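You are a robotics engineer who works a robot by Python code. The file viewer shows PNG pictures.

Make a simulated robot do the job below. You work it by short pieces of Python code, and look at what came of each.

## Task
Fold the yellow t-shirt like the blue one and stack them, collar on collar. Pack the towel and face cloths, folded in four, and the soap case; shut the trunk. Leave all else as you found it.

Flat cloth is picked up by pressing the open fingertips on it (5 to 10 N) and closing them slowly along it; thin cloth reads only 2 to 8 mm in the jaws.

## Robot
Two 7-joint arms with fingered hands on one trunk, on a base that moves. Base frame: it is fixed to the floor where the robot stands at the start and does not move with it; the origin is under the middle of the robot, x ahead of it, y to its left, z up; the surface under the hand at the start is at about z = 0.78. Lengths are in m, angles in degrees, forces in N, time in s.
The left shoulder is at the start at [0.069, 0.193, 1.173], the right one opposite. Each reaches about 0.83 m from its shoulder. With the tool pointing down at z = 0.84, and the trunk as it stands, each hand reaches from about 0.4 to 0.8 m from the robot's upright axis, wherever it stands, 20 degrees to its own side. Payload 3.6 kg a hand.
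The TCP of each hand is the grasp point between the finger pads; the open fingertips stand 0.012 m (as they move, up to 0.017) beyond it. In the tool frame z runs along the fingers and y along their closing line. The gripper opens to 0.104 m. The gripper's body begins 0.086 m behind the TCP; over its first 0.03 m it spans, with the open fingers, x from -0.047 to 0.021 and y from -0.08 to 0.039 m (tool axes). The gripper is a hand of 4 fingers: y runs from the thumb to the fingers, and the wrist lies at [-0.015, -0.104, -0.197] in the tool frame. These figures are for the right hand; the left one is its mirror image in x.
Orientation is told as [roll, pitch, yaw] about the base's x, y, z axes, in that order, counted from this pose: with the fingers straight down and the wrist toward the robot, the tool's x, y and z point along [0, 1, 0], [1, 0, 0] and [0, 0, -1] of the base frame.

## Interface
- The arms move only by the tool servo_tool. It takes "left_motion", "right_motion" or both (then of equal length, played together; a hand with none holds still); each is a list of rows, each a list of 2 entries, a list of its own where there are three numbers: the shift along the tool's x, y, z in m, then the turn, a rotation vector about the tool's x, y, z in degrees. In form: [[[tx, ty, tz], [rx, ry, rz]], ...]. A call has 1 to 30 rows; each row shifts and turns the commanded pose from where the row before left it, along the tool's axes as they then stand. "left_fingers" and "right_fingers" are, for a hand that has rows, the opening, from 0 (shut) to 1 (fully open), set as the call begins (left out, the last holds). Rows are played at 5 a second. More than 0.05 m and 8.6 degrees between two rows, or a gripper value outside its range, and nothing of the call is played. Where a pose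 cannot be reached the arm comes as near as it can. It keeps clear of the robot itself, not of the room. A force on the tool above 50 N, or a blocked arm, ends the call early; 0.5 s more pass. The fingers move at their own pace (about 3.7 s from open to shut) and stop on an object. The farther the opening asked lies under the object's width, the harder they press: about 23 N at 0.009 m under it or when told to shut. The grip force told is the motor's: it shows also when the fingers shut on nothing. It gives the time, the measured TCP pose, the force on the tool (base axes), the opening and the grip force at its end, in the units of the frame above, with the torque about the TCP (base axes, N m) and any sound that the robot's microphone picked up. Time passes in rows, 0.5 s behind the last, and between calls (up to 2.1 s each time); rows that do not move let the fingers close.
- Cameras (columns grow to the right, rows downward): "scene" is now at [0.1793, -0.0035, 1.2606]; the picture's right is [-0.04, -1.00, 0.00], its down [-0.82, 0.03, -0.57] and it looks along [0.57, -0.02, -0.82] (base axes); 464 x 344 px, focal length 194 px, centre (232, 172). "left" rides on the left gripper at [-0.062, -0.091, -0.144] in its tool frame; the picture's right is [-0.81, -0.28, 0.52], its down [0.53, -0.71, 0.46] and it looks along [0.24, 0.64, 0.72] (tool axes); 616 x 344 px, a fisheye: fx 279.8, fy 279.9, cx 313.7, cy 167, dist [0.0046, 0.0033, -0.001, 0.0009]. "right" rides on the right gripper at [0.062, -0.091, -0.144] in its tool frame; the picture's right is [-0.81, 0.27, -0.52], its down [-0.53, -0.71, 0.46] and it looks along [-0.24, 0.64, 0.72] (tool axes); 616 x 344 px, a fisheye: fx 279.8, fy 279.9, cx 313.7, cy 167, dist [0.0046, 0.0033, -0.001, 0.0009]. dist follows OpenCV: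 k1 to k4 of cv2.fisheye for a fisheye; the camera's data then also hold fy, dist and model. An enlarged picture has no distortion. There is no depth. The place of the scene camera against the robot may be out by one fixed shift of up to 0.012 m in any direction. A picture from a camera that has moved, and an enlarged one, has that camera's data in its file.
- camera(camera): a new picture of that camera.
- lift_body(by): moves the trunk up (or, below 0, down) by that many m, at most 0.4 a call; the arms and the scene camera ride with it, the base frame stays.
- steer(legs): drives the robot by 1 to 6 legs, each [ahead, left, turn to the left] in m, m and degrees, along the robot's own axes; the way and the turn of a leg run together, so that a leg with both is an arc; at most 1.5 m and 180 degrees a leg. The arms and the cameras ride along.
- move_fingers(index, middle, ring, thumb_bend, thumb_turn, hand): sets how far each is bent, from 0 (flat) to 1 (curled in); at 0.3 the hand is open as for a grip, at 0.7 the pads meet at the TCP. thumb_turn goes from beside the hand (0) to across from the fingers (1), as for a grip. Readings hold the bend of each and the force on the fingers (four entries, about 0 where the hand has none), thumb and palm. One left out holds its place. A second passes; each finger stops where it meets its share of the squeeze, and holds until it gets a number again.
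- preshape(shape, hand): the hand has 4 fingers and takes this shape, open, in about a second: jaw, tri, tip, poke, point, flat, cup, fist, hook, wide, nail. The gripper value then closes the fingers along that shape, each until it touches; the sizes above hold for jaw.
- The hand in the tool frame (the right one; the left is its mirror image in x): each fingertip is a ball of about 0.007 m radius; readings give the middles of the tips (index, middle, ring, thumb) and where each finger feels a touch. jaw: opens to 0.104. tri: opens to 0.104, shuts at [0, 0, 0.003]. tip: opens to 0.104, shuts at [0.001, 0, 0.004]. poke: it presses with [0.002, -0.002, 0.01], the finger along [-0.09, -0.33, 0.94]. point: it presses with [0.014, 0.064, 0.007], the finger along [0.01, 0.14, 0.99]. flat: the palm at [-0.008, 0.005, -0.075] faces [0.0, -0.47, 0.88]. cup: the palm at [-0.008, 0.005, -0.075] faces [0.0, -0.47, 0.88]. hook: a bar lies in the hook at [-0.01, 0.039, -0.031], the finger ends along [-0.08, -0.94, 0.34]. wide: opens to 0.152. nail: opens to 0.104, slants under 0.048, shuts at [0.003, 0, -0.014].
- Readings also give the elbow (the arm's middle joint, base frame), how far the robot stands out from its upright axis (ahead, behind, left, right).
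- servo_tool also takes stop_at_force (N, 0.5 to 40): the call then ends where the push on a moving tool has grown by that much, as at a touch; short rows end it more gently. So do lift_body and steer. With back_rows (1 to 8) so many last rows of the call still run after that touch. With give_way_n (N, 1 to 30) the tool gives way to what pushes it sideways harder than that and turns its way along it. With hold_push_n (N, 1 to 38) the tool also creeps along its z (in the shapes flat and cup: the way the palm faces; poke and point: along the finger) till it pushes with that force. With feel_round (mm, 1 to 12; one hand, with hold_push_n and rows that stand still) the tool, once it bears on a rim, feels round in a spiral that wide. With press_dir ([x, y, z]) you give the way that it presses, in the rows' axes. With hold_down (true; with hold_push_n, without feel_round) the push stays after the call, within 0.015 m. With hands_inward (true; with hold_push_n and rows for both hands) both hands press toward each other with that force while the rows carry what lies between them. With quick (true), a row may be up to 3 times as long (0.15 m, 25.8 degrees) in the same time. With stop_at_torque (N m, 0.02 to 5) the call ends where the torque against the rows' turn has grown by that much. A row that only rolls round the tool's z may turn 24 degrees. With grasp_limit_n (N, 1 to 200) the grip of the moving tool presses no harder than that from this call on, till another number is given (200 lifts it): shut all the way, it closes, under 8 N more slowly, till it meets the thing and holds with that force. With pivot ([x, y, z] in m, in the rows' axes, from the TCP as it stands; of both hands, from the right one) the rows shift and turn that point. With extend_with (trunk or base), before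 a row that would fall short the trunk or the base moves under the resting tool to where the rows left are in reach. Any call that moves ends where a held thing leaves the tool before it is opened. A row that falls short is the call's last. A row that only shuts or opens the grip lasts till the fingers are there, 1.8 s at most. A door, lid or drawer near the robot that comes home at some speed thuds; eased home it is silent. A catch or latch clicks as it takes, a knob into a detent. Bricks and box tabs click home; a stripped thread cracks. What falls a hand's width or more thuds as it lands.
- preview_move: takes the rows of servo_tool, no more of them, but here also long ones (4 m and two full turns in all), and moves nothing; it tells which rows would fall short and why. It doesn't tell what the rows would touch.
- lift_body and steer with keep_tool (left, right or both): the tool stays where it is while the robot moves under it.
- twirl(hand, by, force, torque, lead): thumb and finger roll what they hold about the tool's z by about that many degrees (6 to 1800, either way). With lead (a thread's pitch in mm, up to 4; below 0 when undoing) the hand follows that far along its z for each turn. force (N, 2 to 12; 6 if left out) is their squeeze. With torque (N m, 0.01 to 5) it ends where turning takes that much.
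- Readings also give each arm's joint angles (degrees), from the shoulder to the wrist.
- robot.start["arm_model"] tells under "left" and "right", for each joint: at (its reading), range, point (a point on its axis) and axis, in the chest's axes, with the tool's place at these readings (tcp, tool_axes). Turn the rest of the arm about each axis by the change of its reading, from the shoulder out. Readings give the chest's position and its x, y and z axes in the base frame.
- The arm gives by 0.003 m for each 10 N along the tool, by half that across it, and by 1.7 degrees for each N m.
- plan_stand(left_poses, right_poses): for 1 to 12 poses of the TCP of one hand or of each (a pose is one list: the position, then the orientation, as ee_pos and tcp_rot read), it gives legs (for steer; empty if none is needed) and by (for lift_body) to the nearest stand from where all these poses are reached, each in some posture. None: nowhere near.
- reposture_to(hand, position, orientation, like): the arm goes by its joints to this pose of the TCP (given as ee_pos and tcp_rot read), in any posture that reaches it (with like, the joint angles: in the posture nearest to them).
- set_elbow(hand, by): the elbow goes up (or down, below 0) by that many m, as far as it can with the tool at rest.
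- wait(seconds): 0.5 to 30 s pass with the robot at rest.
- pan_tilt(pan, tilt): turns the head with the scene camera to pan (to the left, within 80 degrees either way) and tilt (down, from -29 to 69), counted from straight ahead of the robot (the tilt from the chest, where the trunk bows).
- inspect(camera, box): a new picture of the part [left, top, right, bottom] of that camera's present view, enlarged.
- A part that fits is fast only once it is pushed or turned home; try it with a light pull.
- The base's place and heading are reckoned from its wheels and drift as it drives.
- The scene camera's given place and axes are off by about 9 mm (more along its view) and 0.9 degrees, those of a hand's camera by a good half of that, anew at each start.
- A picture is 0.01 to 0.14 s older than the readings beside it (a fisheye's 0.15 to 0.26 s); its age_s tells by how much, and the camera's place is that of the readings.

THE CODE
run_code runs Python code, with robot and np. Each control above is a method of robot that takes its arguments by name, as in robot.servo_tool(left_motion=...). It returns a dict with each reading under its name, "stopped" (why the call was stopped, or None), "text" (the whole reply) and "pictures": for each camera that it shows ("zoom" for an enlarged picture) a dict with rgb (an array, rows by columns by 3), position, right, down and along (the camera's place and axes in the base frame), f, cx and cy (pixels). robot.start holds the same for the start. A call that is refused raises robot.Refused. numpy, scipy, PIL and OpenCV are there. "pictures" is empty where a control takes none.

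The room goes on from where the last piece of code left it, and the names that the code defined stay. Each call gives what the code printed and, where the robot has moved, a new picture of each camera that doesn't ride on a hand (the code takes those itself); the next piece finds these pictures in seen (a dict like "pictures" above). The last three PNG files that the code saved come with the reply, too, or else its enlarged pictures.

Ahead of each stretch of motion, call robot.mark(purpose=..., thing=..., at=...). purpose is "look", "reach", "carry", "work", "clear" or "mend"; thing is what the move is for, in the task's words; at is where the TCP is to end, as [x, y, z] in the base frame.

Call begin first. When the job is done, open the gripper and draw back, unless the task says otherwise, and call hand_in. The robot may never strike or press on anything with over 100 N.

Request:
begin()

```text
The code runs in /workdir/runs/start0.
time_s: 0.0
left_ee_pos: [0.4274, 0.4116, 0.9112]
left_tcp_rot: [0.0, 0.0, 0.0]
left_wrist_force: [0.0, 0.0, 0.0]
left_ft_torque: [0.0, 0.0, 0.0]
left_gripper_width: 0.1036
left_finger_force: 0.1
left_shape: jaw
left_bend: [0.3, 0.3, 0.3, 0.3, 0.97]
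left_finger forces: [0.0, 0.1, 0.0, 0.0, 0.1, 0.0]
left_fingertips: [[-0.0059, 0.0579, 0.0032], [0.0109, 0.0592, 0.0042], [0.0285, 0.0601, 0.0005], [0.0002, -0.059, 0.0019]]
left_joint angles: [10.5, 58.7, 26.9, 120.0, 57.9, -73.8, 13.5]
left_elbow: [0.05, 0.466, 1.022]
right_ee_pos: [0.4836, -0.0328, 0.9384]
right_tcp_rot: [0.0, 0.0, 0.0]
right_wrist_force: [0.0, 0.0, 0.0]
right_ft_torque: [0.0, 0.0, 0.0]
right_gripper_width: 0.1036
right_finger_force: 0.1
right_shape: jaw
right_bend: [0.3, 0.3, 0.3, 0.3, 0.97]
right_finger forces: [0.0, 0.1, 0.0, 0.1, 0.1, 0.0]
right_fingertips: [[0.0062, 0.0577, 0.0023], [-0.0111, 0.0588, 0.0041], [-0.0276, 0.058, -0.0005], [-0.0004, -0.059, 0.0016]]
right_joint angles: [98.8, 31.3, -77.1, 121.6, 40.4, -97.0, 81.4]
right_elbow: [0.338, -0.33, 1.088]
trunk travel left (down, up): [-0.407, 0.13]
robot x, y, heading: [0.0007, -0.0001, -0.0]
stands out: [0.56, 0.26, 0.54, 0.4]
chest position: [0.0515, -0.0, 1.1828]
chest axes: [[0.8853, 0.0, -0.465], [0.0, 1.0, 0.0], [0.465, 0.0, 0.8853]]
head pan, tilt: [-2.3, 55.1]
at 0 s; pictures: scene
```

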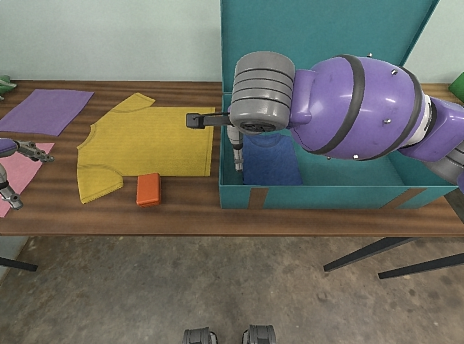

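```python
import numpy as np, cv2, json
from PIL import Image
print({k:(v if k not in('pictures','text') else '...') for k,v in robot.start.items()})
p=robot.start['pictures']['scene']
print({k:v for k,v in p.items() if k!='rgb'})
Image.fromarray(p['rgb']).resize((464*3,344*3),Image.LANCZOS).save('s0.png')
a=robot.camera(camera='left'); b=robot.camera(camera='right')
Image.fromarray(a['pictures']['left']['rgb']).save('l0.png')
Image.fromarray(b['pictures']['right']['rgb']).save('r0.png')
print({k:v for k,v in a['pictures']['left'].items() if k!='rgb'})
```

```text
{'stopped': None, 'text': '...', 'time_s': 0.0, 'left_ee_pos': [0.4274, 0.4116, 0.9112], 'left_tcp_rot': [0.0, 0.0, 0.0], 'left_wrist_force': [0.0, 0.0, 0.0], 'left_ft_torque': [0.0, 0.0, 0.0], 'left_gripper_width': 0.1036, 'left_finger_force': 0.1, 'left_shape': 'jaw', 'left_bend': [0.3, 0.3, 0.3, 0.3, 0.97], 'left_finger forces': [0.0, 0.1, 0.0, 0.0, 0.1, 0.0], 'left_fingertips': [[-0.0059, 0.0579, 0.0032], [0.0109, 0.0592, 0.0042], [0.0285, 0.0601, 0.0005], [0.0002, -0.059, 0.0019]], 'left_joint angles': [10.5, 58.7, 26.9, 120.0, 57.9, -73.8, 13.5], 'left_elbow': [0.05, 0.466, 1.022], 'right_ee_pos': [0.4836, -0.0328, 0.9384], 'right_tcp_rot': [0.0, 0.0, 0.0], 'right_wrist_force': [0.0, 0.0, 0.0], 'right_ft_torque': [0.0, 0.0, 0.0], 'right_gripper_width': 0.1036, 'right_finger_force': 0.1, 'right_shape': 'jaw', 'right_bend': [0.3, 0.3, 0.3, 0.3, 0.97], 'right_finger forces': [0.0, 0.1, 0.0, 0.1, 0.1, 0.0], 'right_fingertips': [[0.0062, 0.0577, 0.0023], [-0.0111, 0.0588, 0.0041], [-0.0276, 0.058, -0.0005], [-0.0004, -0.059, 0.0016]], 'right_joint angles': [98.8, 31.3, -77.1, 121.6, 40.4, -97.0, 81.4], 'right_elbow': [0.338, -0.33, 1.088], 'trunk travel left (down, up)': [-0.407, 0.13], 'robot x, y, heading':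 [0.0007, -0.0001, -0.0], 'stands out': [0.56, 0.26, 0.54, 0.4], 'chest position': [0.0515, -0.0, 1.1828], 'chest axes': [[0.8853, 0.0, -0.465], [0.0, 1.0, 0.0], [0.465, 0.0, 0.8853]], 'head pan, tilt': [-2.3, 55.1], 'pictures': '...', 'arm_model': {'left': {'at': [10.5, 58.74, 26.88, 119.96, 57.85, -73.77, 13.48], 'range': [[-66.0, 170.0], [-23.0, 147.0], [-147.0, 147.0], [2.0, 144.0], [-164.0, 164.0], [-115.0, 115.0], [-172.0, 172.0]], 'point': [[0.02, 0.1246, 0.0], [0.02, 0.1926, 0.0], [0.0289, 0.2726, -0.0478], [0.073, 0.4662, -0.1434], [0.1472, 0.4706, -0.0816], [0.2748, 0.4268, 0.0604], [0.3245, 0.4267, 0.0369]], 'axis': [[0.0, -1.0, 0.0], [0.9832, 0.0, 0.1823], [-0.0946, -0.8548, 0.5102], [0.5836, -0.4628, -0.6673], [-0.6515, 0.2236, -0.7249], [-0.0999, -0.9725, -0.2102], [-0.9041, 0.0006, 0.4272]], 'slides': [False, False, False, False, False, False, False], 'tcp': [0.459, 0.4116, -0.0656], 'tool_axes': [[0.0003, 1.0, -0.0006], [0.8853, 0.0, 0.465], [0.465, -0.0007, -0.8853]]}, 'right': {'at': [98.79, 31.27, -77.07, 121.59, 40.35, -96.96, 81.43], 'range': [[-66.0, 170.0], [-23.0, 147.0], [-147.0, 147.0], [2.0, 144.0], [-164.0, 164.0], [-115.0, 115.0], [-172.0, 172.0]], 'point': [[0.02, -0.1246, 0.0], [0.02, -0.1926, 0.0], [0.0991, -0.2412, 0.0122], [0.2971, -0.3303, 0.0495], [0.321, -0.24, 0.0744], [0.312, -0.0478, 0.1108], [0.3617, -0.0478, 0.0873]], 'axis': [[0.0, -1.0, 0.0], [0.1529, 0.0, -0.9882], [0.8447, -0.5191, 0.1306], [-0.2638, -0.1913, 0.9454], [-0.0458, 0.9815, 0.1859], [0.4228, -0.1495, 0.8938], [0.9039, -0.0003, -0.4277]], 'slides': [False, False, False, False, False, False, False], 'tcp': [0.4962, -0.0328, -0.0154], 'tool_axes': [[0.0005, 1.0, 0.0003], [0.8856, -0.0006, 0.4645], [0.4645, 0.0, -0.8856]]}}}
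{'position': array([ 0.1793, -0.0035,  1.2606]), 'right': array([-0.0404, -0.9992,  0.    ]), 'down': array([-0.8195,  0.0332, -0.5721]), 'along': array([ 0.5716, -0.0231, -0.8202]), 'f': 193.6, 'cx': 232.0, 'cy': 172.0, 'age_s': 0.04}
{'position': array([0.3365, 0.3497, 1.054 ]), 'right': array([-0.2745, -0.8111, -0.5165]), 'down': array([-0.7124,  0.5323, -0.4573]), 'along': array([ 0.6459,  0.2424, -0.7239]), 'f': 279.8, 'cx': 313.7, 'cy': 167.0, 'fy': 279.9, 'dist': array([ 0.0046,  0.0033, -0.001 ,  0.0009]), 'model': 'fisheye', 'age_s': 0.206}
at 0 s; pictures: s0.png, l0.png, r0.png
```

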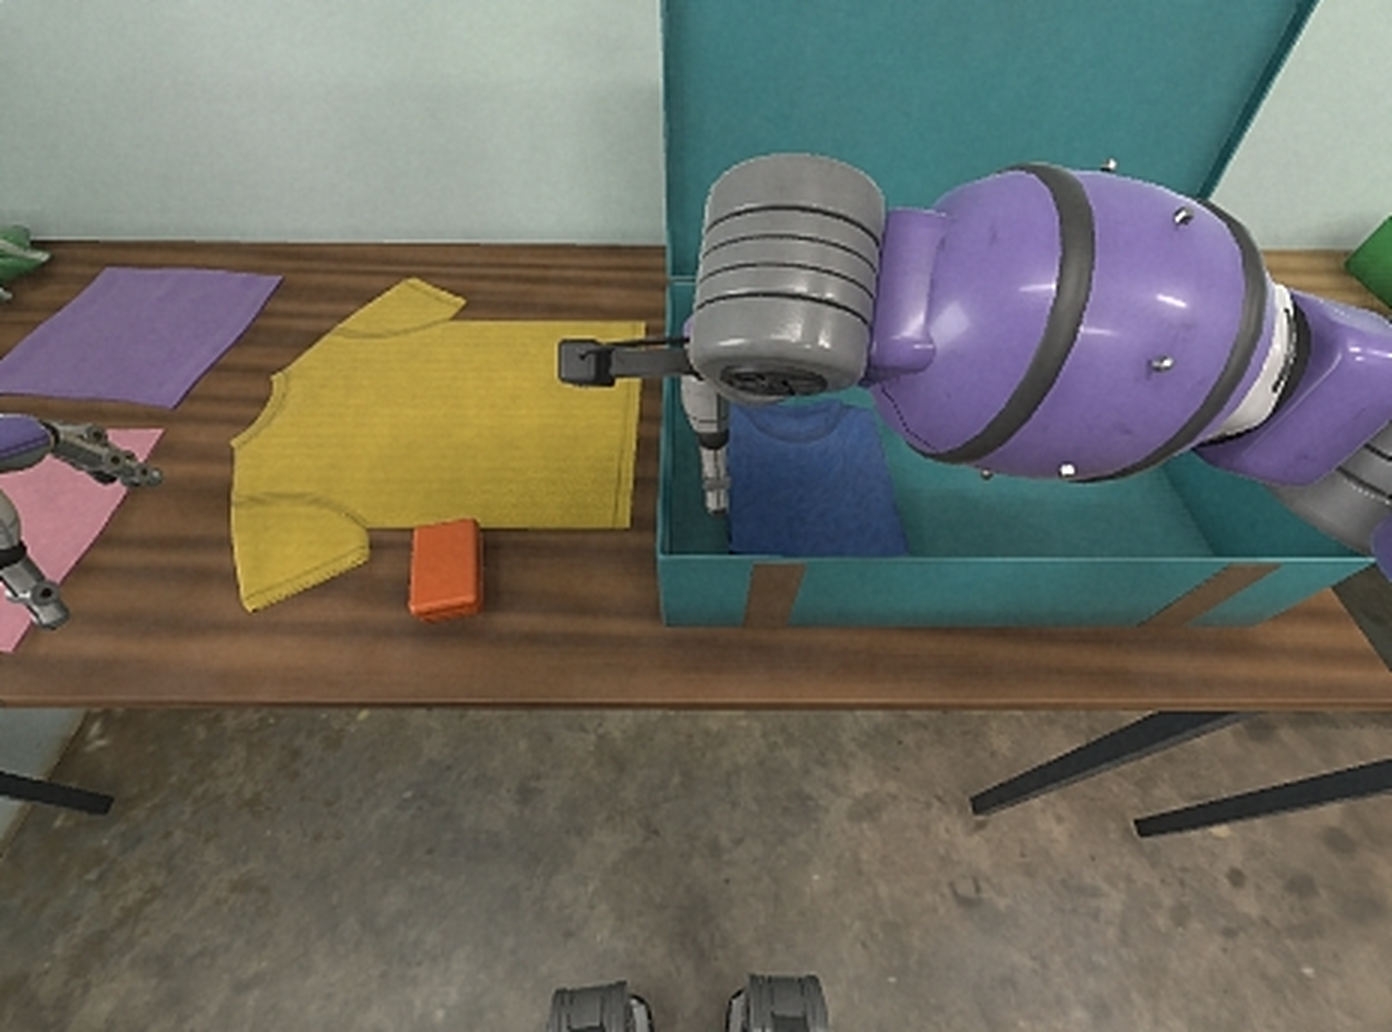

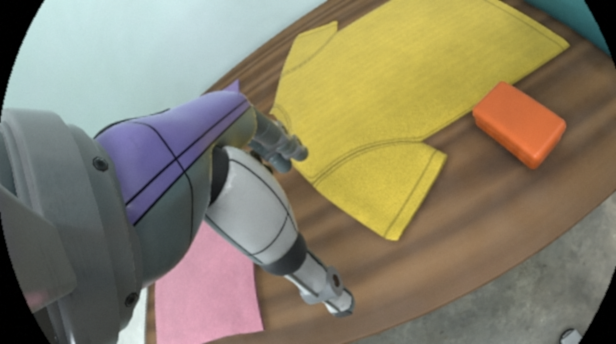

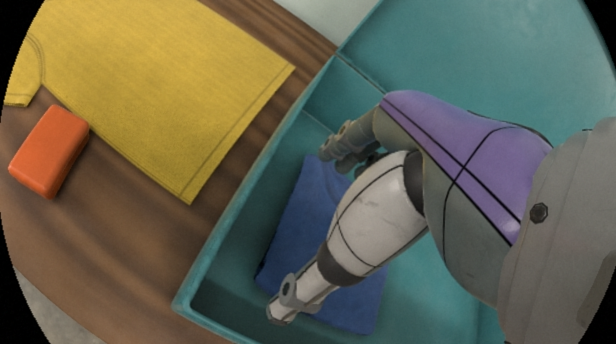

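```python
robot.mark(purpose="look", thing="towel and face cloths", at=[0.4274,0.4116,0.9112])
r=robot.pan_tilt(pan=45,tilt=45)
print(r['text'])
print(r['pictures'].keys())
p=robot.camera(camera='scene')['pictures']['scene']
pL=p
Image.fromarray(p['rgb']).resize((464*3,344*3),Image.LANCZOS).save('s1.png')
print({k:v for k,v in p.items() if k!='rgb'})
```

```text
time_s: 1.6
left_ee_pos: [0.4274, 0.4116, 0.9112]
left_tcp_rot: [0.0, 0.0, 0.0]
left_wrist_force: [0.0, 0.0, 0.1]
left_ft_torque: [0.0, 0.01, 0.0]
left_gripper_width: 0.1036
left_finger_force: 0.0
left_shape: jaw
left_bend: [0.3, 0.3, 0.3, 0.3, 0.97]
left_finger forces: [0.0, 0.0, 0.1, 0.1, 0.0, 0.0]
left_fingertips: [[-0.0059, 0.0579, 0.0032], [0.0109, 0.0592, 0.0042], [0.0285, 0.0601, 0.0005], [0.0002, -0.059, 0.0019]]
left_joint angles: [10.5, 58.7, 26.9, 120.0, 57.9, -73.8, 13.5]
left_elbow: [0.05, 0.466, 1.022]
right_ee_pos: [0.4836, -0.0328, 0.9384]
right_tcp_rot: [0.0, 0.0, 0.0]
right_wrist_force: [0.0, -0.1, 0.0]
right_ft_torque: [0.02, 0.0, 0.01]
right_gripper_width: 0.1036
right_finger_force: 0.1
right_shape: jaw
right_bend: [0.3, 0.3, 0.3, 0.3, 0.97]
right_finger forces: [0.0, 0.0, 0.0, 0.0, 0.1, 0.0]
right_fingertips: [[0.0062, 0.0577, 0.0023], [-0.0111, 0.0588, 0.0041], [-0.0276, 0.058, -0.0005], [-0.0004, -0.059, 0.0016]]
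right_joint angles: [98.8, 31.3, -77.1, 121.6, 40.4, -97.0, 81.4]
right_elbow: [0.338, -0.33, 1.088]
trunk travel left (down, up): [-0.407, 0.13]
robot x, y, heading: [0.0007, -0.0001, -0.0]
stands out: [0.56, 0.26, 0.54, 0.4]
chest position: [0.0515, -0.0, 1.1828]
chest axes: [[0.8853, 0.0, -0.465], [0.0, 1.0, 0.0], [0.465, 0.0, 0.8853]]
head pan, tilt: [45.1, 45.0]
dict_keys([])
{'position': array([0.163 , 0.0699, 1.277 ]), 'right': array([ 0.7078, -0.7064,  0.    ]), 'down': array([-0.4992, -0.5002, -0.7075]), 'along': array([ 0.4998,  0.5008, -0.7067]), 'f': 193.6, 'cx': 232.0, 'cy': 172.0, 'age_s': 0.054}
at 2 s; pictures: scene, s1.png
```

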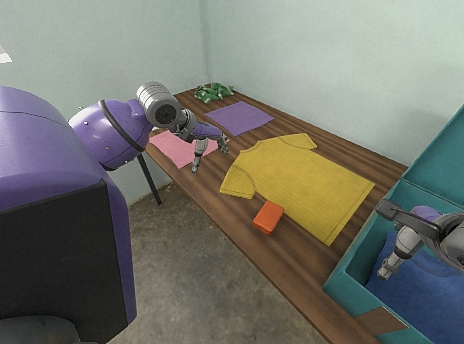

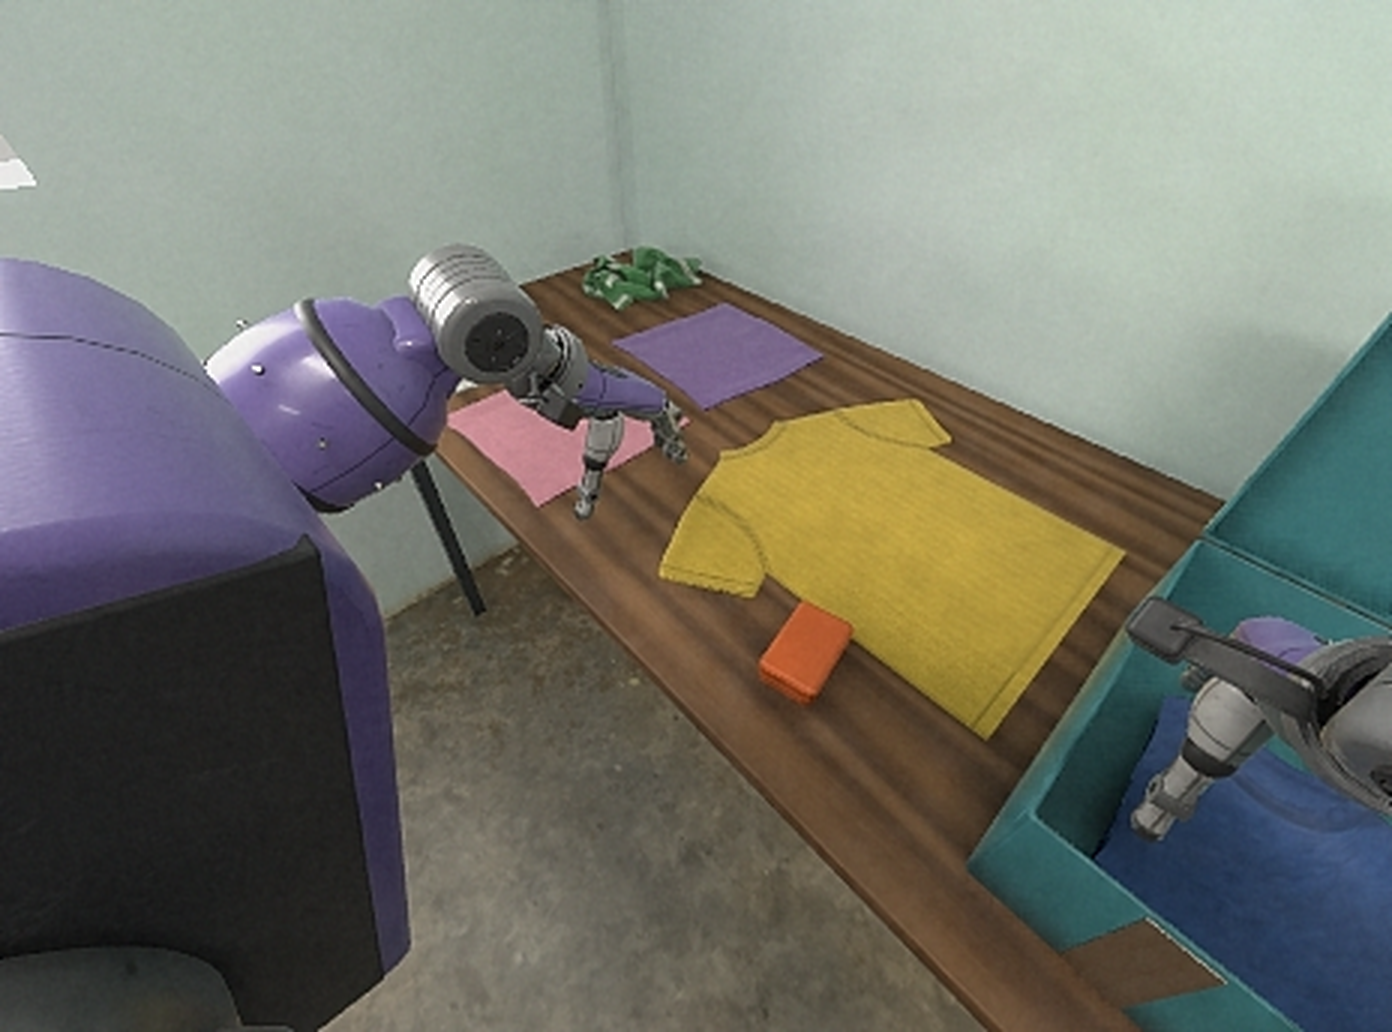

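```python
z=robot.inspect(camera='scene',box=[170,70,290,160])
zL=z['pictures']['zoom']
Image.fromarray(zL['rgb']).save('z1.png')
print(zL['rgb'].shape,{k:v for k,v in zL.items() if k!='rgb'})
robot.mark(purpose="look", thing="trunk", at=[0.4836,-0.0328,0.9384])
r=robot.pan_tilt(pan=-45,tilt=35)
p=robot.camera(camera='scene')['pictures']['scene']
pR=p
Image.fromarray(p['rgb']).resize((464*3,344*3),Image.LANCZOS).save('s2.png')
print({k:v for k,v in p.items() if k!='rgb'})
```

```text
(344, 464, 3) {'position': array([0.163 , 0.0699, 1.277 ]), 'right': array([ 0.7078, -0.7064,  0.    ]), 'down': array([-0.4992, -0.5002, -0.7075]), 'along': array([ 0.4998,  0.5008, -0.7067]), 'f': 740.1, 'cx': 239.6, 'cy': 389.9, 'age_s': 0.054}
{'position': array([ 0.1697, -0.0767,  1.295 ]), 'right': array([-0.7078, -0.7064,  0.    ]), 'down': array([-0.4055,  0.4064, -0.8188]), 'along': array([ 0.5784, -0.5796, -0.5741]), 'f': 193.6, 'cx': 232.0, 'cy': 172.0, 'age_s': 0.034}
at 4 s; pictures: scene, z1.png, s2.png
```

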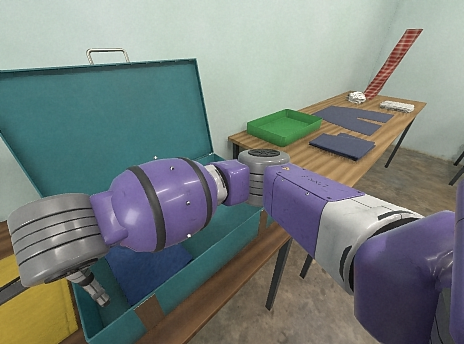

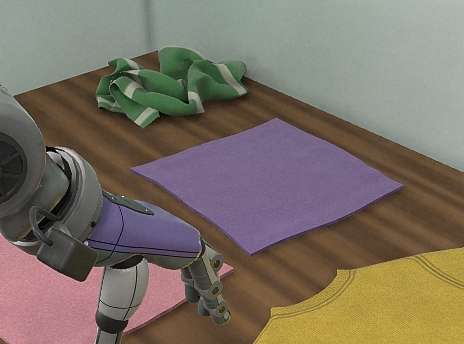

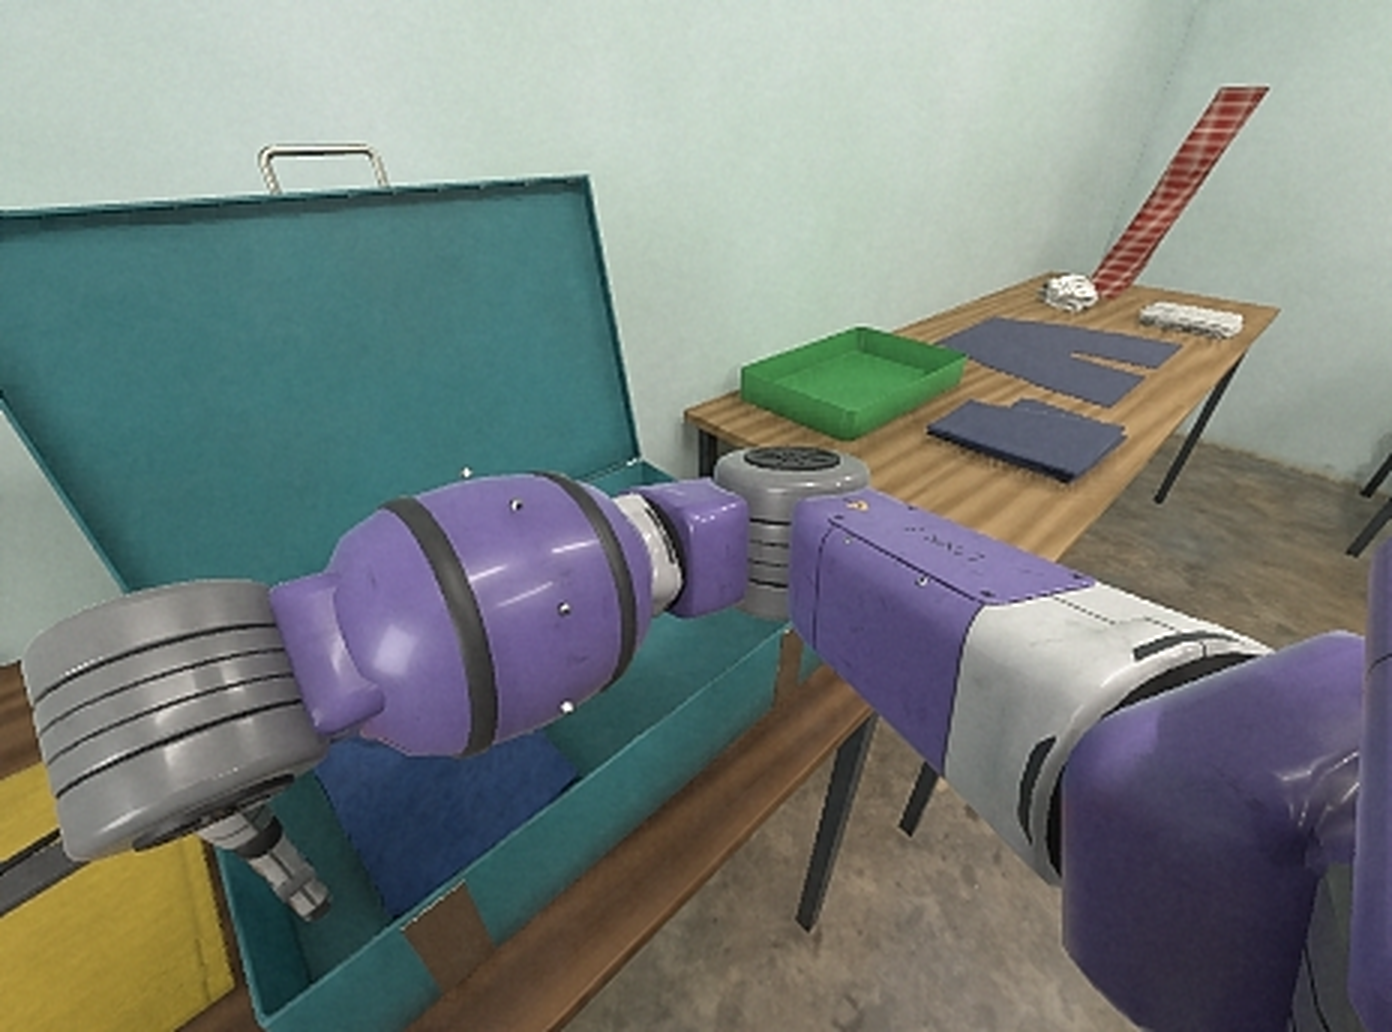

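```python
z=robot.inspect(camera='scene',box=[320,20,440,130])
Image.fromarray(z['pictures']['zoom']['rgb']).resize((928,688),Image.LANCZOS).save('z2.png')
z=robot.inspect(camera='scene',box=[60,30,220,110])
zLid=z['pictures']['zoom']
Image.fromarray(z['pictures']['zoom']['rgb']).resize((928,688),Image.LANCZOS).save('z3.png')
z=robot.inspect(camera='scene',box=[70,230,230,344])
zBlue=z['pictures']['zoom']
Image.fromarray(z['pictures']['zoom']['rgb']).resize((928,688),Image.LANCZOS).save('z4.png')
```

```text
at 4 s; pictures: z2.png, z3.png, z4.png
```

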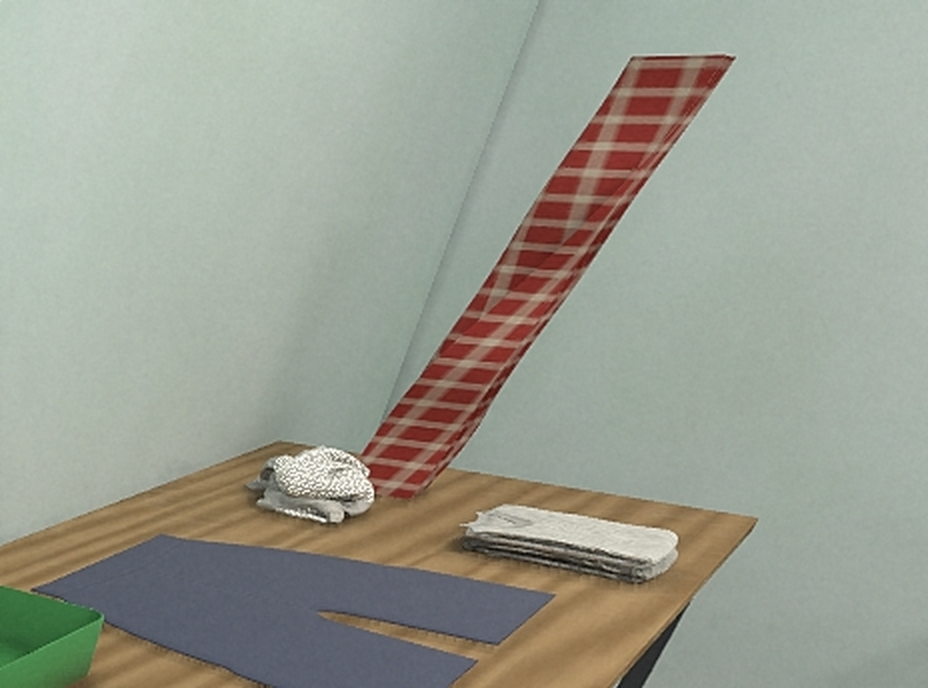

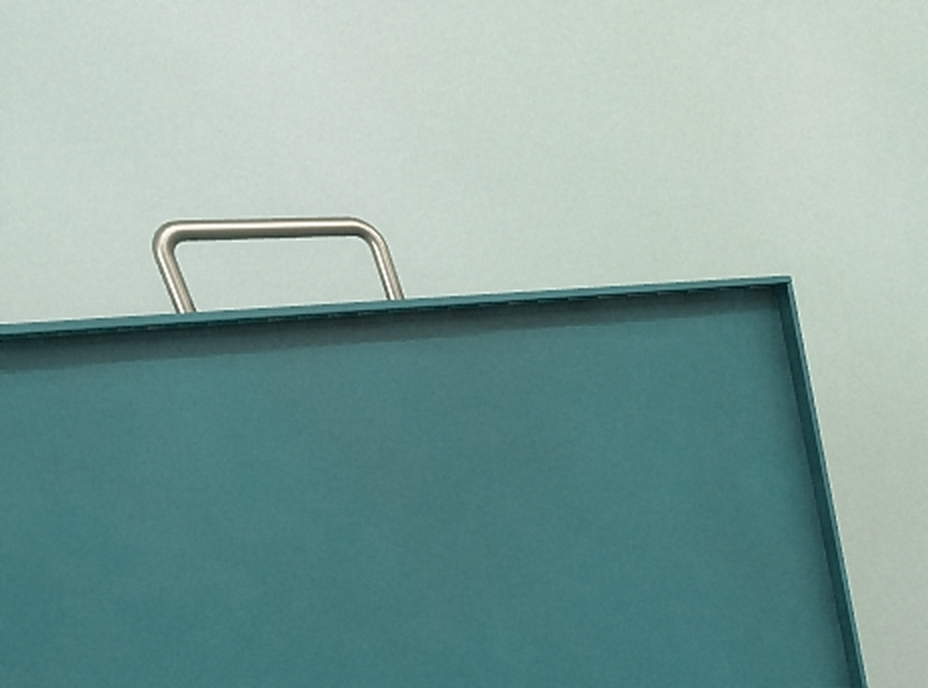

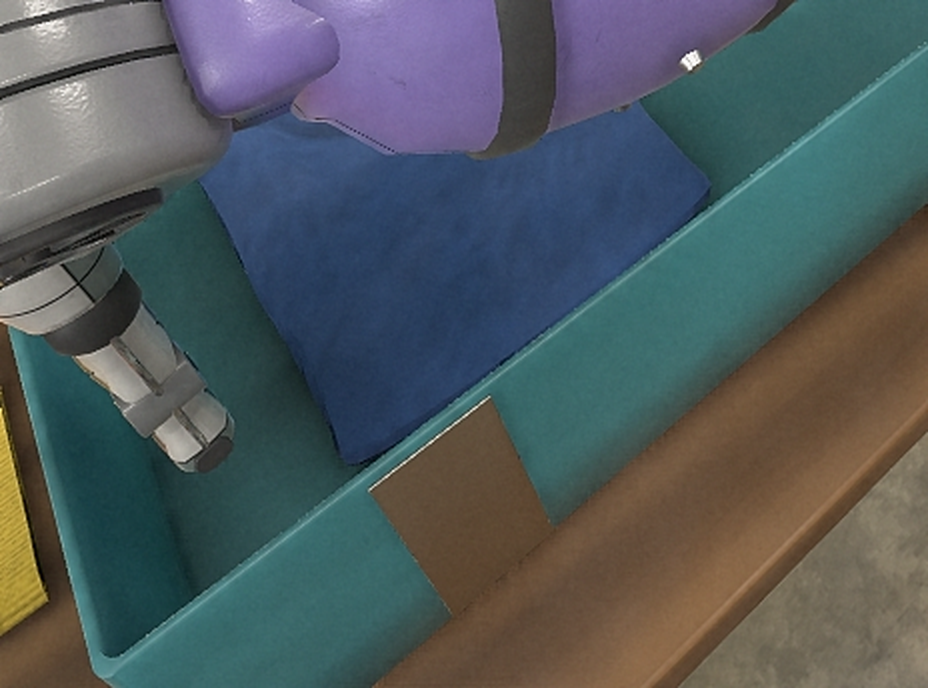

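```python
from scipy.spatial.transform import Rotation as Rot
from PIL import ImageDraw
def proj(p,P):
    P=np.asarray(P,float); d=P-np.asarray(p['position'])
    x=d@np.asarray(p['right']); y=d@np.asarray(p['down']); z=d@np.asarray(p['along'])
    if p.get('model')=='fisheye':
        r=np.hypot(x,y); th=np.arctan2(r,z); k=p['dist']
        td=th*(1+k[0]*th**2+k[1]*th**4+k[2]*th**6+k[3]*th**8)
        s=td/np.maximum(r,1e-9)
        return np.stack([p['cx']+p['f']*x*s,p['cy']+p.get('fy',p['f'])*y*s],-1), th<1.5
    zz=np.maximum(z,1e-6)
    return np.stack([p['cx']+p['f']*x/zz,p['cy']+p['f']*y/zz],-1), z>0
def ray(p,u,v):
    x=(u-p['cx'])/p['f']; y=(v-p['cy'])/p.get('fy',p['f'])
    if p.get('model')=='fisheye':
        td=np.hypot(x,y); th=td; k=p['dist']
        for _ in range(10): th=td/(1+k[0]*th**2+k[1]*th**4+k[2]*th**6+k[3]*th**8)
        s=np.sin(th)/max(td,1e-9); d=np.array([x*s,y*s,np.cos(th)])
    else: d=np.array([x,y,1.])
    w=d[0]*np.asarray(p['right'])+d[1]*np.asarray(p['down'])+d[2]*np.asarray(p['along'])
    return w/np.linalg.norm(w)
def hit(p,u,v,z=0.78):
    w=ray(p,u,v); o=np.asarray(p['position']); return o+w*(z-o[2])/w[2]
def tri(obs):
    A=np.zeros((3,3)); b=np.zeros(3)
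    for p,u,v in obs:
        w=ray(p,u,v); M=np.eye(3)-np.outer(w,w); A+=M; b+=M@np.asarray(p['position'])
    X=np.linalg.solve(A,b)
    return X,[np.linalg.norm(np.cross(X-np.asarray(p['position']),ray(p,u,v))) for p,u,v in obs]
def top(p,xr,yr,z=0.78,s=1000,grid=0.05,name=None,pts=()):
    # picture: up = +x, left = +y
    xs=xr[1]-(np.arange(int(round((xr[1]-xr[0])*s)))+.5)/s; ys=yr[1]-(np.arange(int(round((yr[1]-yr[0])*s)))+.5)/s
    X,Y=np.meshgrid(xs,ys,indexing='ij'); P=np.stack([X,Y,np.full_like(X,z)],-1)
    ps=p if isinstance(p,list) else [p]
    img=np.zeros(X.shape+(3,),np.uint8)
    for q in ps:
        uv,ok=proj(q,P); h,w=q['rgb'].shape[:2]
        ok=ok&(uv[...,0]>0)&(uv[...,0]<w)&(uv[...,1]>0)&(uv[...,1]<h)
        im=cv2.remap(np.ascontiguousarray(q['rgb']),(uv[...,0]-.5).astype(np.float32),(uv[...,1]-.5).astype(np.float32),cv2.INTER_CUBIC,borderMode=cv2.BORDER_REPLICATE)
        img[ok]=im[ok]
    raw=img.copy()
    I=Image.fromarray(img); D=ImageDraw.Draw(I,'RGBA')
    if grid:
        for x in np.arange(np.ceil(xr[0]/grid-1e-6),np.floor(xr[1]/grid+1e-6)+1)*grid:
            v=(xr[1]-x)*s; D.line([(0,v),(I.width,v)],fill=(255,255,255,70)); D.text((2,v+1),'%.2f'%x,fill=(255,255,255,255))
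        for y in np.arange(np.ceil(yr[0]/grid-1e-6),np.floor(yr[1]/grid+1e-6)+1)*grid:
            u=(yr[1]-y)*s; D.line([(u,0),(u,I.height)],fill=(255,255,255,70)); D.text((u+2,2),'%.2f'%y,fill=(255,255,255,255))
    for q in pts:
        u=(yr[1]-q[1])*s; v=(xr[1]-q[0])*s; D.ellipse([u-3,v-3,u+3,v+3],outline=(255,0,0,255),width=2)
    if name: I.save(name)
    return raw
p0=robot.start['pictures']['scene']
top(p0,(0.25,1.0),(-0.7,0.9),name='t0.png',s=900)
top([pL,zL],(0.25,1.0),(-0.1,1.5),name='t1.png',s=900)
top(b['pictures']['right'],(0.25,1.0),(-0.5,0.6),name='t2.png',s=900)
pl0=a['pictures']['left']; pr0=b['pictures']['right']
```

```text
at 4 s; pictures: t0.png, t1.png, t2.png
```

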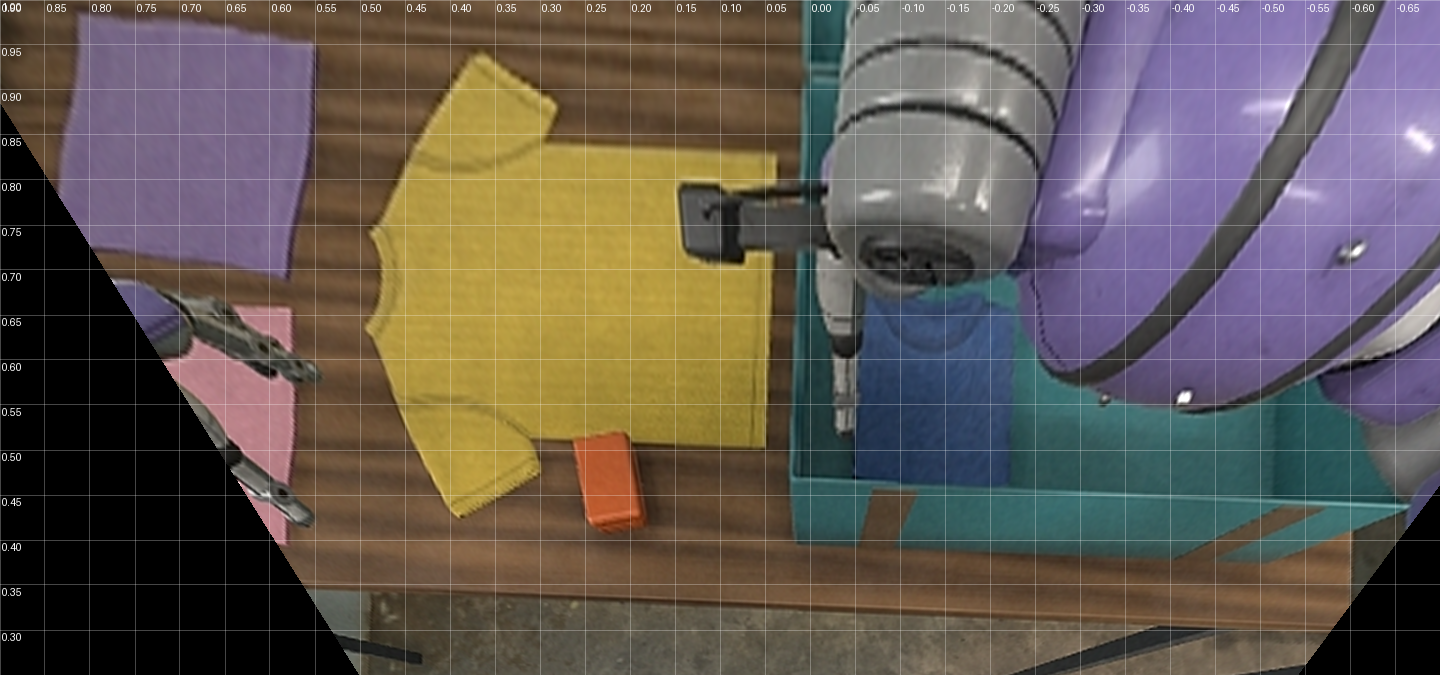

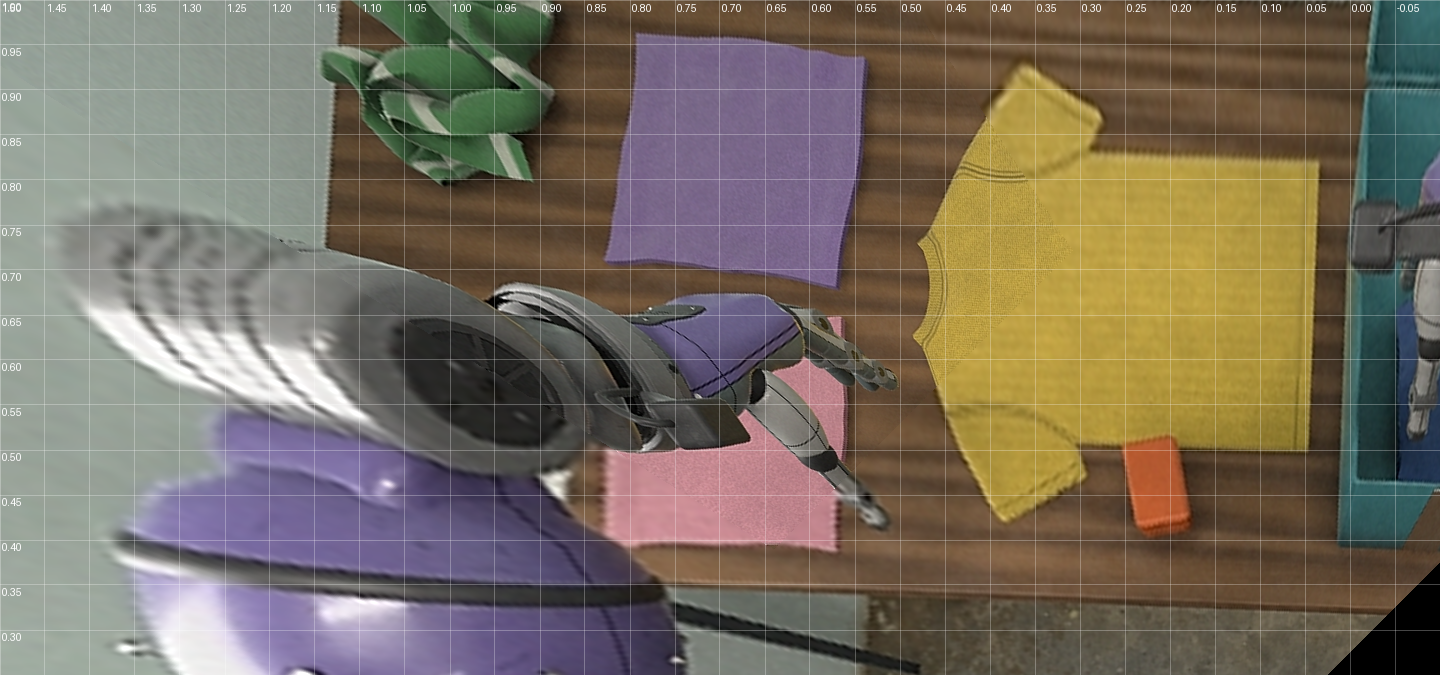

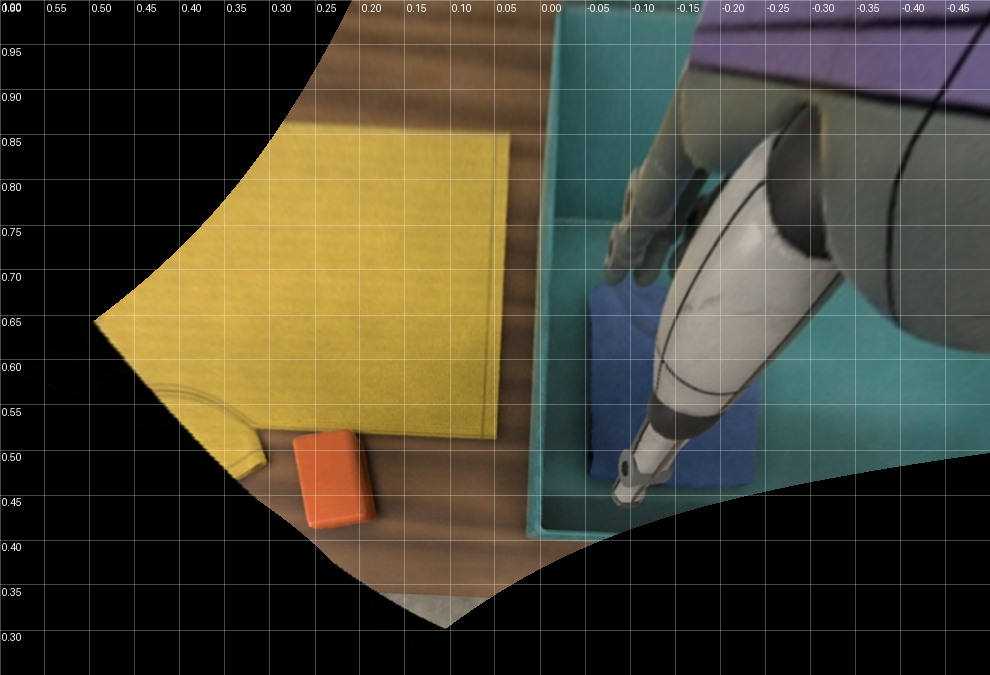

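```python
import time
np.set_printoptions(precision=4,suppress=True,linewidth=150)
T=lambda *o: print(tri(o))
print('hem near'); T((p0,629/3,528/3),(pL,988/3,739/3),(pr0,190.5,205.5),(pl0,570,44.5)); T((pr0,190.5,205.5),(pl0,570,44.5))
print('hem far'); T((p0,645/3,322/3),(pL,1126/3,553/3),(pr0,296,68.5))
print('trunk FL top'); T((p0,657/3,553/3),(pL,1032/3,813/3),(pr0,187,310),(pR,262/3,1022/3))
print('trunk FL bot'); T((p0,663/3,624/3),(pL,971/3,865/3),(pr0,172,305))
print('trunk BL top'); T((p0,668/3,279/3),(pL,1200/3,540/3),(pr0,336,53))
for n,(u,v) in dict(BRtop=(640,458),).items(): print(n,[hit(pR,u/3,v/3,z) for z in (0.85,0.87,0.89)])
print('FR top',[hit(p0,1378/3,558/3,z) for z in (0.85,0.87,0.89)])
print('FR bot',hit(p0,1250/3,626/3,0.78))
for n,(u,v) in dict(lidTR=(588,177),h1=(268,150),h2=(372,149)).items():
    w=ray(pR,u/3,v/3); o=pR['position']; print(n,[o+w*(x-o[0])/w[0] for x in (0.78,0.82,0.86)])
print('feet',[hit(p0,200,328,z) for z in (0,0.2,0.4,0.6)],[hit(p0,260,325,z) for z in (0,0.2,0.4,0.6)])
print('table far edge',hit(p0,300/3,242/3),hit(p0,640/3,245/3))
print([m for m in dir(robot) if not m.startswith('_')])
```

```text
hem near
(array([0.5081, 0.0477, 0.7784]), [np.float64(0.004783531530234168), np.float64(0.005784931178171497), np.float64(0.0046307318077494), np.float64(0.0050353603996939)])
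(array([0.5116, 0.0472, 0.7821]), [np.float64(2.3281124146838134e-05), np.float64(2.3281124146924653e-05)])
hem far
(array([0.7397, 0.034 , 0.8459]), [np.float64(0.0022082856639482544), np.float64(0.006612711442361679), np.float64(0.005768444353043088)])
trunk FL top
(array([0.4   , 0.0136, 0.8981]), [np.float64(0.002395504811270294), np.float64(0.004787034601726175), np.float64(0.0037235902088453704), np.float64(0.0032099995726158456)])
trunk FL bot
(array([0.4046, 0.0136, 0.7674]), [np.float64(0.004197772805860009), np.float64(0.004206302170562742), np.float64(0.0015835028033806167)])
trunk BL top
(array([0.6631, 0.0062, 0.9458]), [np.float64(0.004016295059256876), np.float64(0.005487949028378118), np.float64(0.002699817009473598)])
BRtop [array([ 0.7908, -0.5757,  0.85  ]), array([ 0.7629, -0.5533,  0.87  ]), array([ 0.735 , -0.5308,  0.89  ])]
FR top [array([ 0.4009, -0.5725,  0.85  ]), array([ 0.3901, -0.5448,  0.87  ]), array([ 0.3793, -0.5171,  0.89  ])]
FR bot [ 0.3749 -0.5055  0.78  ]
lidTR [array([ 0.78  , -0.5186,  1.233 ]), array([ 0.82  , -0.5475,  1.2289]), array([ 0.86  , -0.5765,  1.2249])]
h1 [array([ 0.78  , -0.2186,  1.2688]), array([ 0.82  , -0.2279,  1.2671]), array([ 0.86  , -0.2372,  1.2654])]
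h2 [array([ 0.78  , -0.2963,  1.2668]), array([ 0.82  , -0.3107,  1.265 ]), array([ 0.86  , -0.3251,  1.2632])]
feet [array([0.0986, 0.1626, 0.    ]), array([0.1114, 0.1362, 0.2   ]), array([0.1242, 0.1099, 0.4   ]), array([0.137 , 0.0835, 0.6   ])] [array([ 0.0982, -0.1436,  0.    ]), array([ 0.111 , -0.1213,  0.2   ]), array([ 0.1239, -0.0991,  0.4   ]), array([ 0.1368, -0.0769,  0.6   ])]
table far edge [1.0402 0.5576 0.78  ] [1.0114 0.0467 0.78  ]
['Refused', 'start']
at 4 s; pictures: none, as the robot has not moved
```

```python
from scipy.optimize import least_squares
from scipy.interpolate import PchipInterpolator, CubicSpline
R0=np.array([[0,1,0],[1,0,0],[0,0,-1.]]).T
def Rm(rpy): return Rot.from_euler('xyz',rpy,degrees=True).as_matrix()@R0
def rpy(R): return Rot.from_matrix(R@R0.T).as_euler('xyz',degrees=True)
AM=robot.start['arm_model']
def fk(h,q):
    m=AM[h]; R=np.eye(3); t=np.zeros(3); pts=[]
    for i in range(7):
        ax=np.array(m['axis'][i]); ax/=np.linalg.norm(ax); p=np.array(m['point'][i])
        pts.append(R@p+t)
        Ri=Rot.from_rotvec(ax*np.radians(q[i]-m['at'][i])).as_matrix()
        t=R@(p-Ri@p)+t; R=R@Ri
    return R@np.array(m['tcp'])+t, R@np.array(m['tool_axes']).T, np.array(pts)
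print(fk('left',AM['left']['at'])[1], np.array(robot.start['chest axes']).T@fk('left',AM['left']['at'])[1])
S=dict(robot.start)
def upd(r):
    global S
    for k,v in r.items():
        if k not in('pictures',): S[k]=v
    return r
def show(r,hs=('left','right')):
    print('t',r.get('time_s'),'stopped',r.get('stopped'),'base',r.get('robot x, y, heading'),'chest',r.get('chest position'),r.get('trunk travel left (down, up)'))
    for h in hs:
        print(' ',h,r[h+'_ee_pos'],r[h+'_tcp_rot'],'F',r[h+'_wrist_force'],'w',r[h+'_gripper_width'],'g',r[h+'_finger_force'],r[h+'_finger forces'],'q',r[h+'_joint angles'],'el',r[h+'_elbow'])
    known=('time_s','left_','right_','trunk travel','robot x','stands out','chest','head pan')
    for l in r['text'].split('\n'):
        if not l.startswith(known): print('  >>',l)
def ik(h,P,R,C,CR,q0=None,n=1,seed=0):
    rng=np.random.default_rng(seed); lo,hi=np.array(AM[h]['range']).T
    Pc=CR.T@(np.asarray(P)-C); Rc=CR.T@R; best=None
    for k in range(n):
        s=np.array(q0 if (q0 is not None and k==0) else rng.uniform(lo,hi)*0.6+0.2*(lo+hi)); s=np.clip(s,lo+1,hi-1)
        def f(q):
            p,r,_=fk(h,q); return np.r_[(p-Pc)*10,Rot.from_matrix(r@Rc.T).as_rotvec()*2,(q-s)*1e-4]
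        o=least_squares(f,s,bounds=(lo,hi),max_nfev=60)
        e=np.linalg.norm(o.fun[:6])
        if best is None or e<best[0]: best=(e,o.x)
        if e<2e-3: break
    return best
for nm,L,Rr in [('near',[[0.46,0.37,0.785,0,0,0],[0.73,0.37,0.80,0,0,0]],[[0.53,0.075,0.785,0,0,0],[0.66,0.075,0.80,0,0,0]]),
               ('far',[[0.91,0.35,0.785,0,0,0],[0.62,0.37,0.80,0,0,0]],[[0.81,0.075,0.785,0,0,0],[0.68,0.075,0.80,0,0,0]]),
               ('all',[[0.46,0.37,0.785,0,0,0],[0.91,0.35,0.785,0,0,0]],[[0.53,0.075,0.785,0,0,0],[0.81,0.075,0.785,0,0,0]])]:
    try:
        r=robot.plan_stand(left_poses=L,right_poses=Rr); print(nm,r['text'])
    except Exception as e: print(nm,repr(e))
```

```text
[[ 0.0003  0.8853  0.465 ]
 [ 1.      0.     -0.0007]
 [-0.0006  0.465  -0.8853]] [[-0.      1.     -0.    ]
 [ 1.      0.     -0.0007]
 [-0.0007  0.     -1.    ]]
near legs: [[0.15, 0.0, 0.0]]
by: 0.0
far legs: [[0.3, 0.075, 0.0]]
by: 0.0
all legs: [[0.3, 0.075, 0.0], [0.0, 0.0, -15.0]]
by: 0.0
at 4 s; pictures: scene
```

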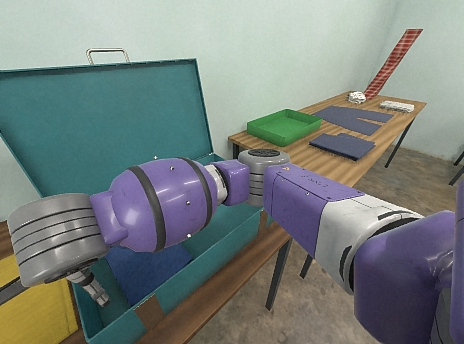

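```python
C0=np.array(robot.start['chest position']); CR0=np.array(robot.start['chest axes']).T
t0=time.time()
for pitch in (0,-15,-30,20):
  for y in (0.12,0.2):
    out=[]; q=AM['left']['at']
    for x in np.arange(0.2,0.92,0.05):
        e,qq=ik('left',[x,y,0.785],Rm([0,pitch,0]),C0,CR0,q,n=3)
        if e<5e-3: q=qq
        out.append('%.2f%s'%(x,'+' if e<5e-3 else '-'))
    print(pitch,y,' '.join(out))
print(time.time()-t0)
print(Rm([0,-30,0]))
```

```text
0 0.12 0.20- 0.25- 0.30- 0.35+ 0.40+ 0.45+ 0.50+ 0.55+ 0.60+ 0.65+ 0.70+ 0.75- 0.80- 0.85- 0.90-
0 0.2 0.20- 0.25- 0.30- 0.35+ 0.40+ 0.45+ 0.50+ 0.55+ 0.60+ 0.65+ 0.70+ 0.75- 0.80- 0.85- 0.90-
-15 0.12 0.20- 0.25- 0.30+ 0.35+ 0.40+ 0.45+ 0.50+ 0.55+ 0.60+ 0.65+ 0.70+ 0.75+ 0.80- 0.85- 0.90-
-15 0.2 0.20- 0.25- 0.30- 0.35+ 0.40+ 0.45+ 0.50+ 0.55+ 0.60+ 0.65+ 0.70+ 0.75+ 0.80- 0.85- 0.90-
-30 0.12 0.20+ 0.25+ 0.30+ 0.35+ 0.40+ 0.45+ 0.50+ 0.55+ 0.60+ 0.65+ 0.70+ 0.75+ 0.80- 0.85- 0.90-
-30 0.2 0.20+ 0.25+ 0.30+ 0.35+ 0.40+ 0.45+ 0.50+ 0.55+ 0.60+ 0.65+ 0.70+ 0.75+ 0.80- 0.85- 0.90-
20 0.12 0.20- 0.25- 0.30+ 0.35+ 0.40+ 0.45+ 0.50+ 0.55+ 0.60+ 0.65+ 0.70- 0.75- 0.80- 0.85- 0.90-
20 0.2 0.20- 0.25- 0.30+ 0.35+ 0.40+ 0.45+ 0.50+ 0.55+ 0.60+ 0.65+ 0.70- 0.75- 0.80- 0.85- 0.90-
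10.627063035964966
[[ 0.     0.866  0.5  ]
 [ 1.     0.     0.   ]
 [ 0.     0.5   -0.866]]
at 4 s; pictures: none, as the robot has not moved
```

```python
robot.mark(purpose="look", thing="table edge and yellow t-shirt", at=[0.4836,-0.0328,0.9384])
r=upd(robot.pan_tilt(pan=0,tilt=66))
p=robot.camera(camera='scene')['pictures']['scene']; pD=p
def sv(p,name,k=3): Image.fromarray(p['rgb']).resize((int(p['rgb'].shape[1]*k),int(p['rgb'].shape[0]*k)),Image.LANCZOS).save(name)
sv(p,'s3.png')
print({k:v for k,v in p.items() if k!='rgb'})
```

```text
{'position': array([ 0.1626, -0.0002,  1.2457]), 'right': array([-0.0019, -1.    ,  0.    ]), 'down': array([-0.9138,  0.0017, -0.4061]), 'along': array([ 0.4061, -0.0008, -0.9138]), 'f': 193.6, 'cx': 232.0, 'cy': 172.0, 'age_s': 0.051}
at 5 s; pictures: scene, s3.png
```

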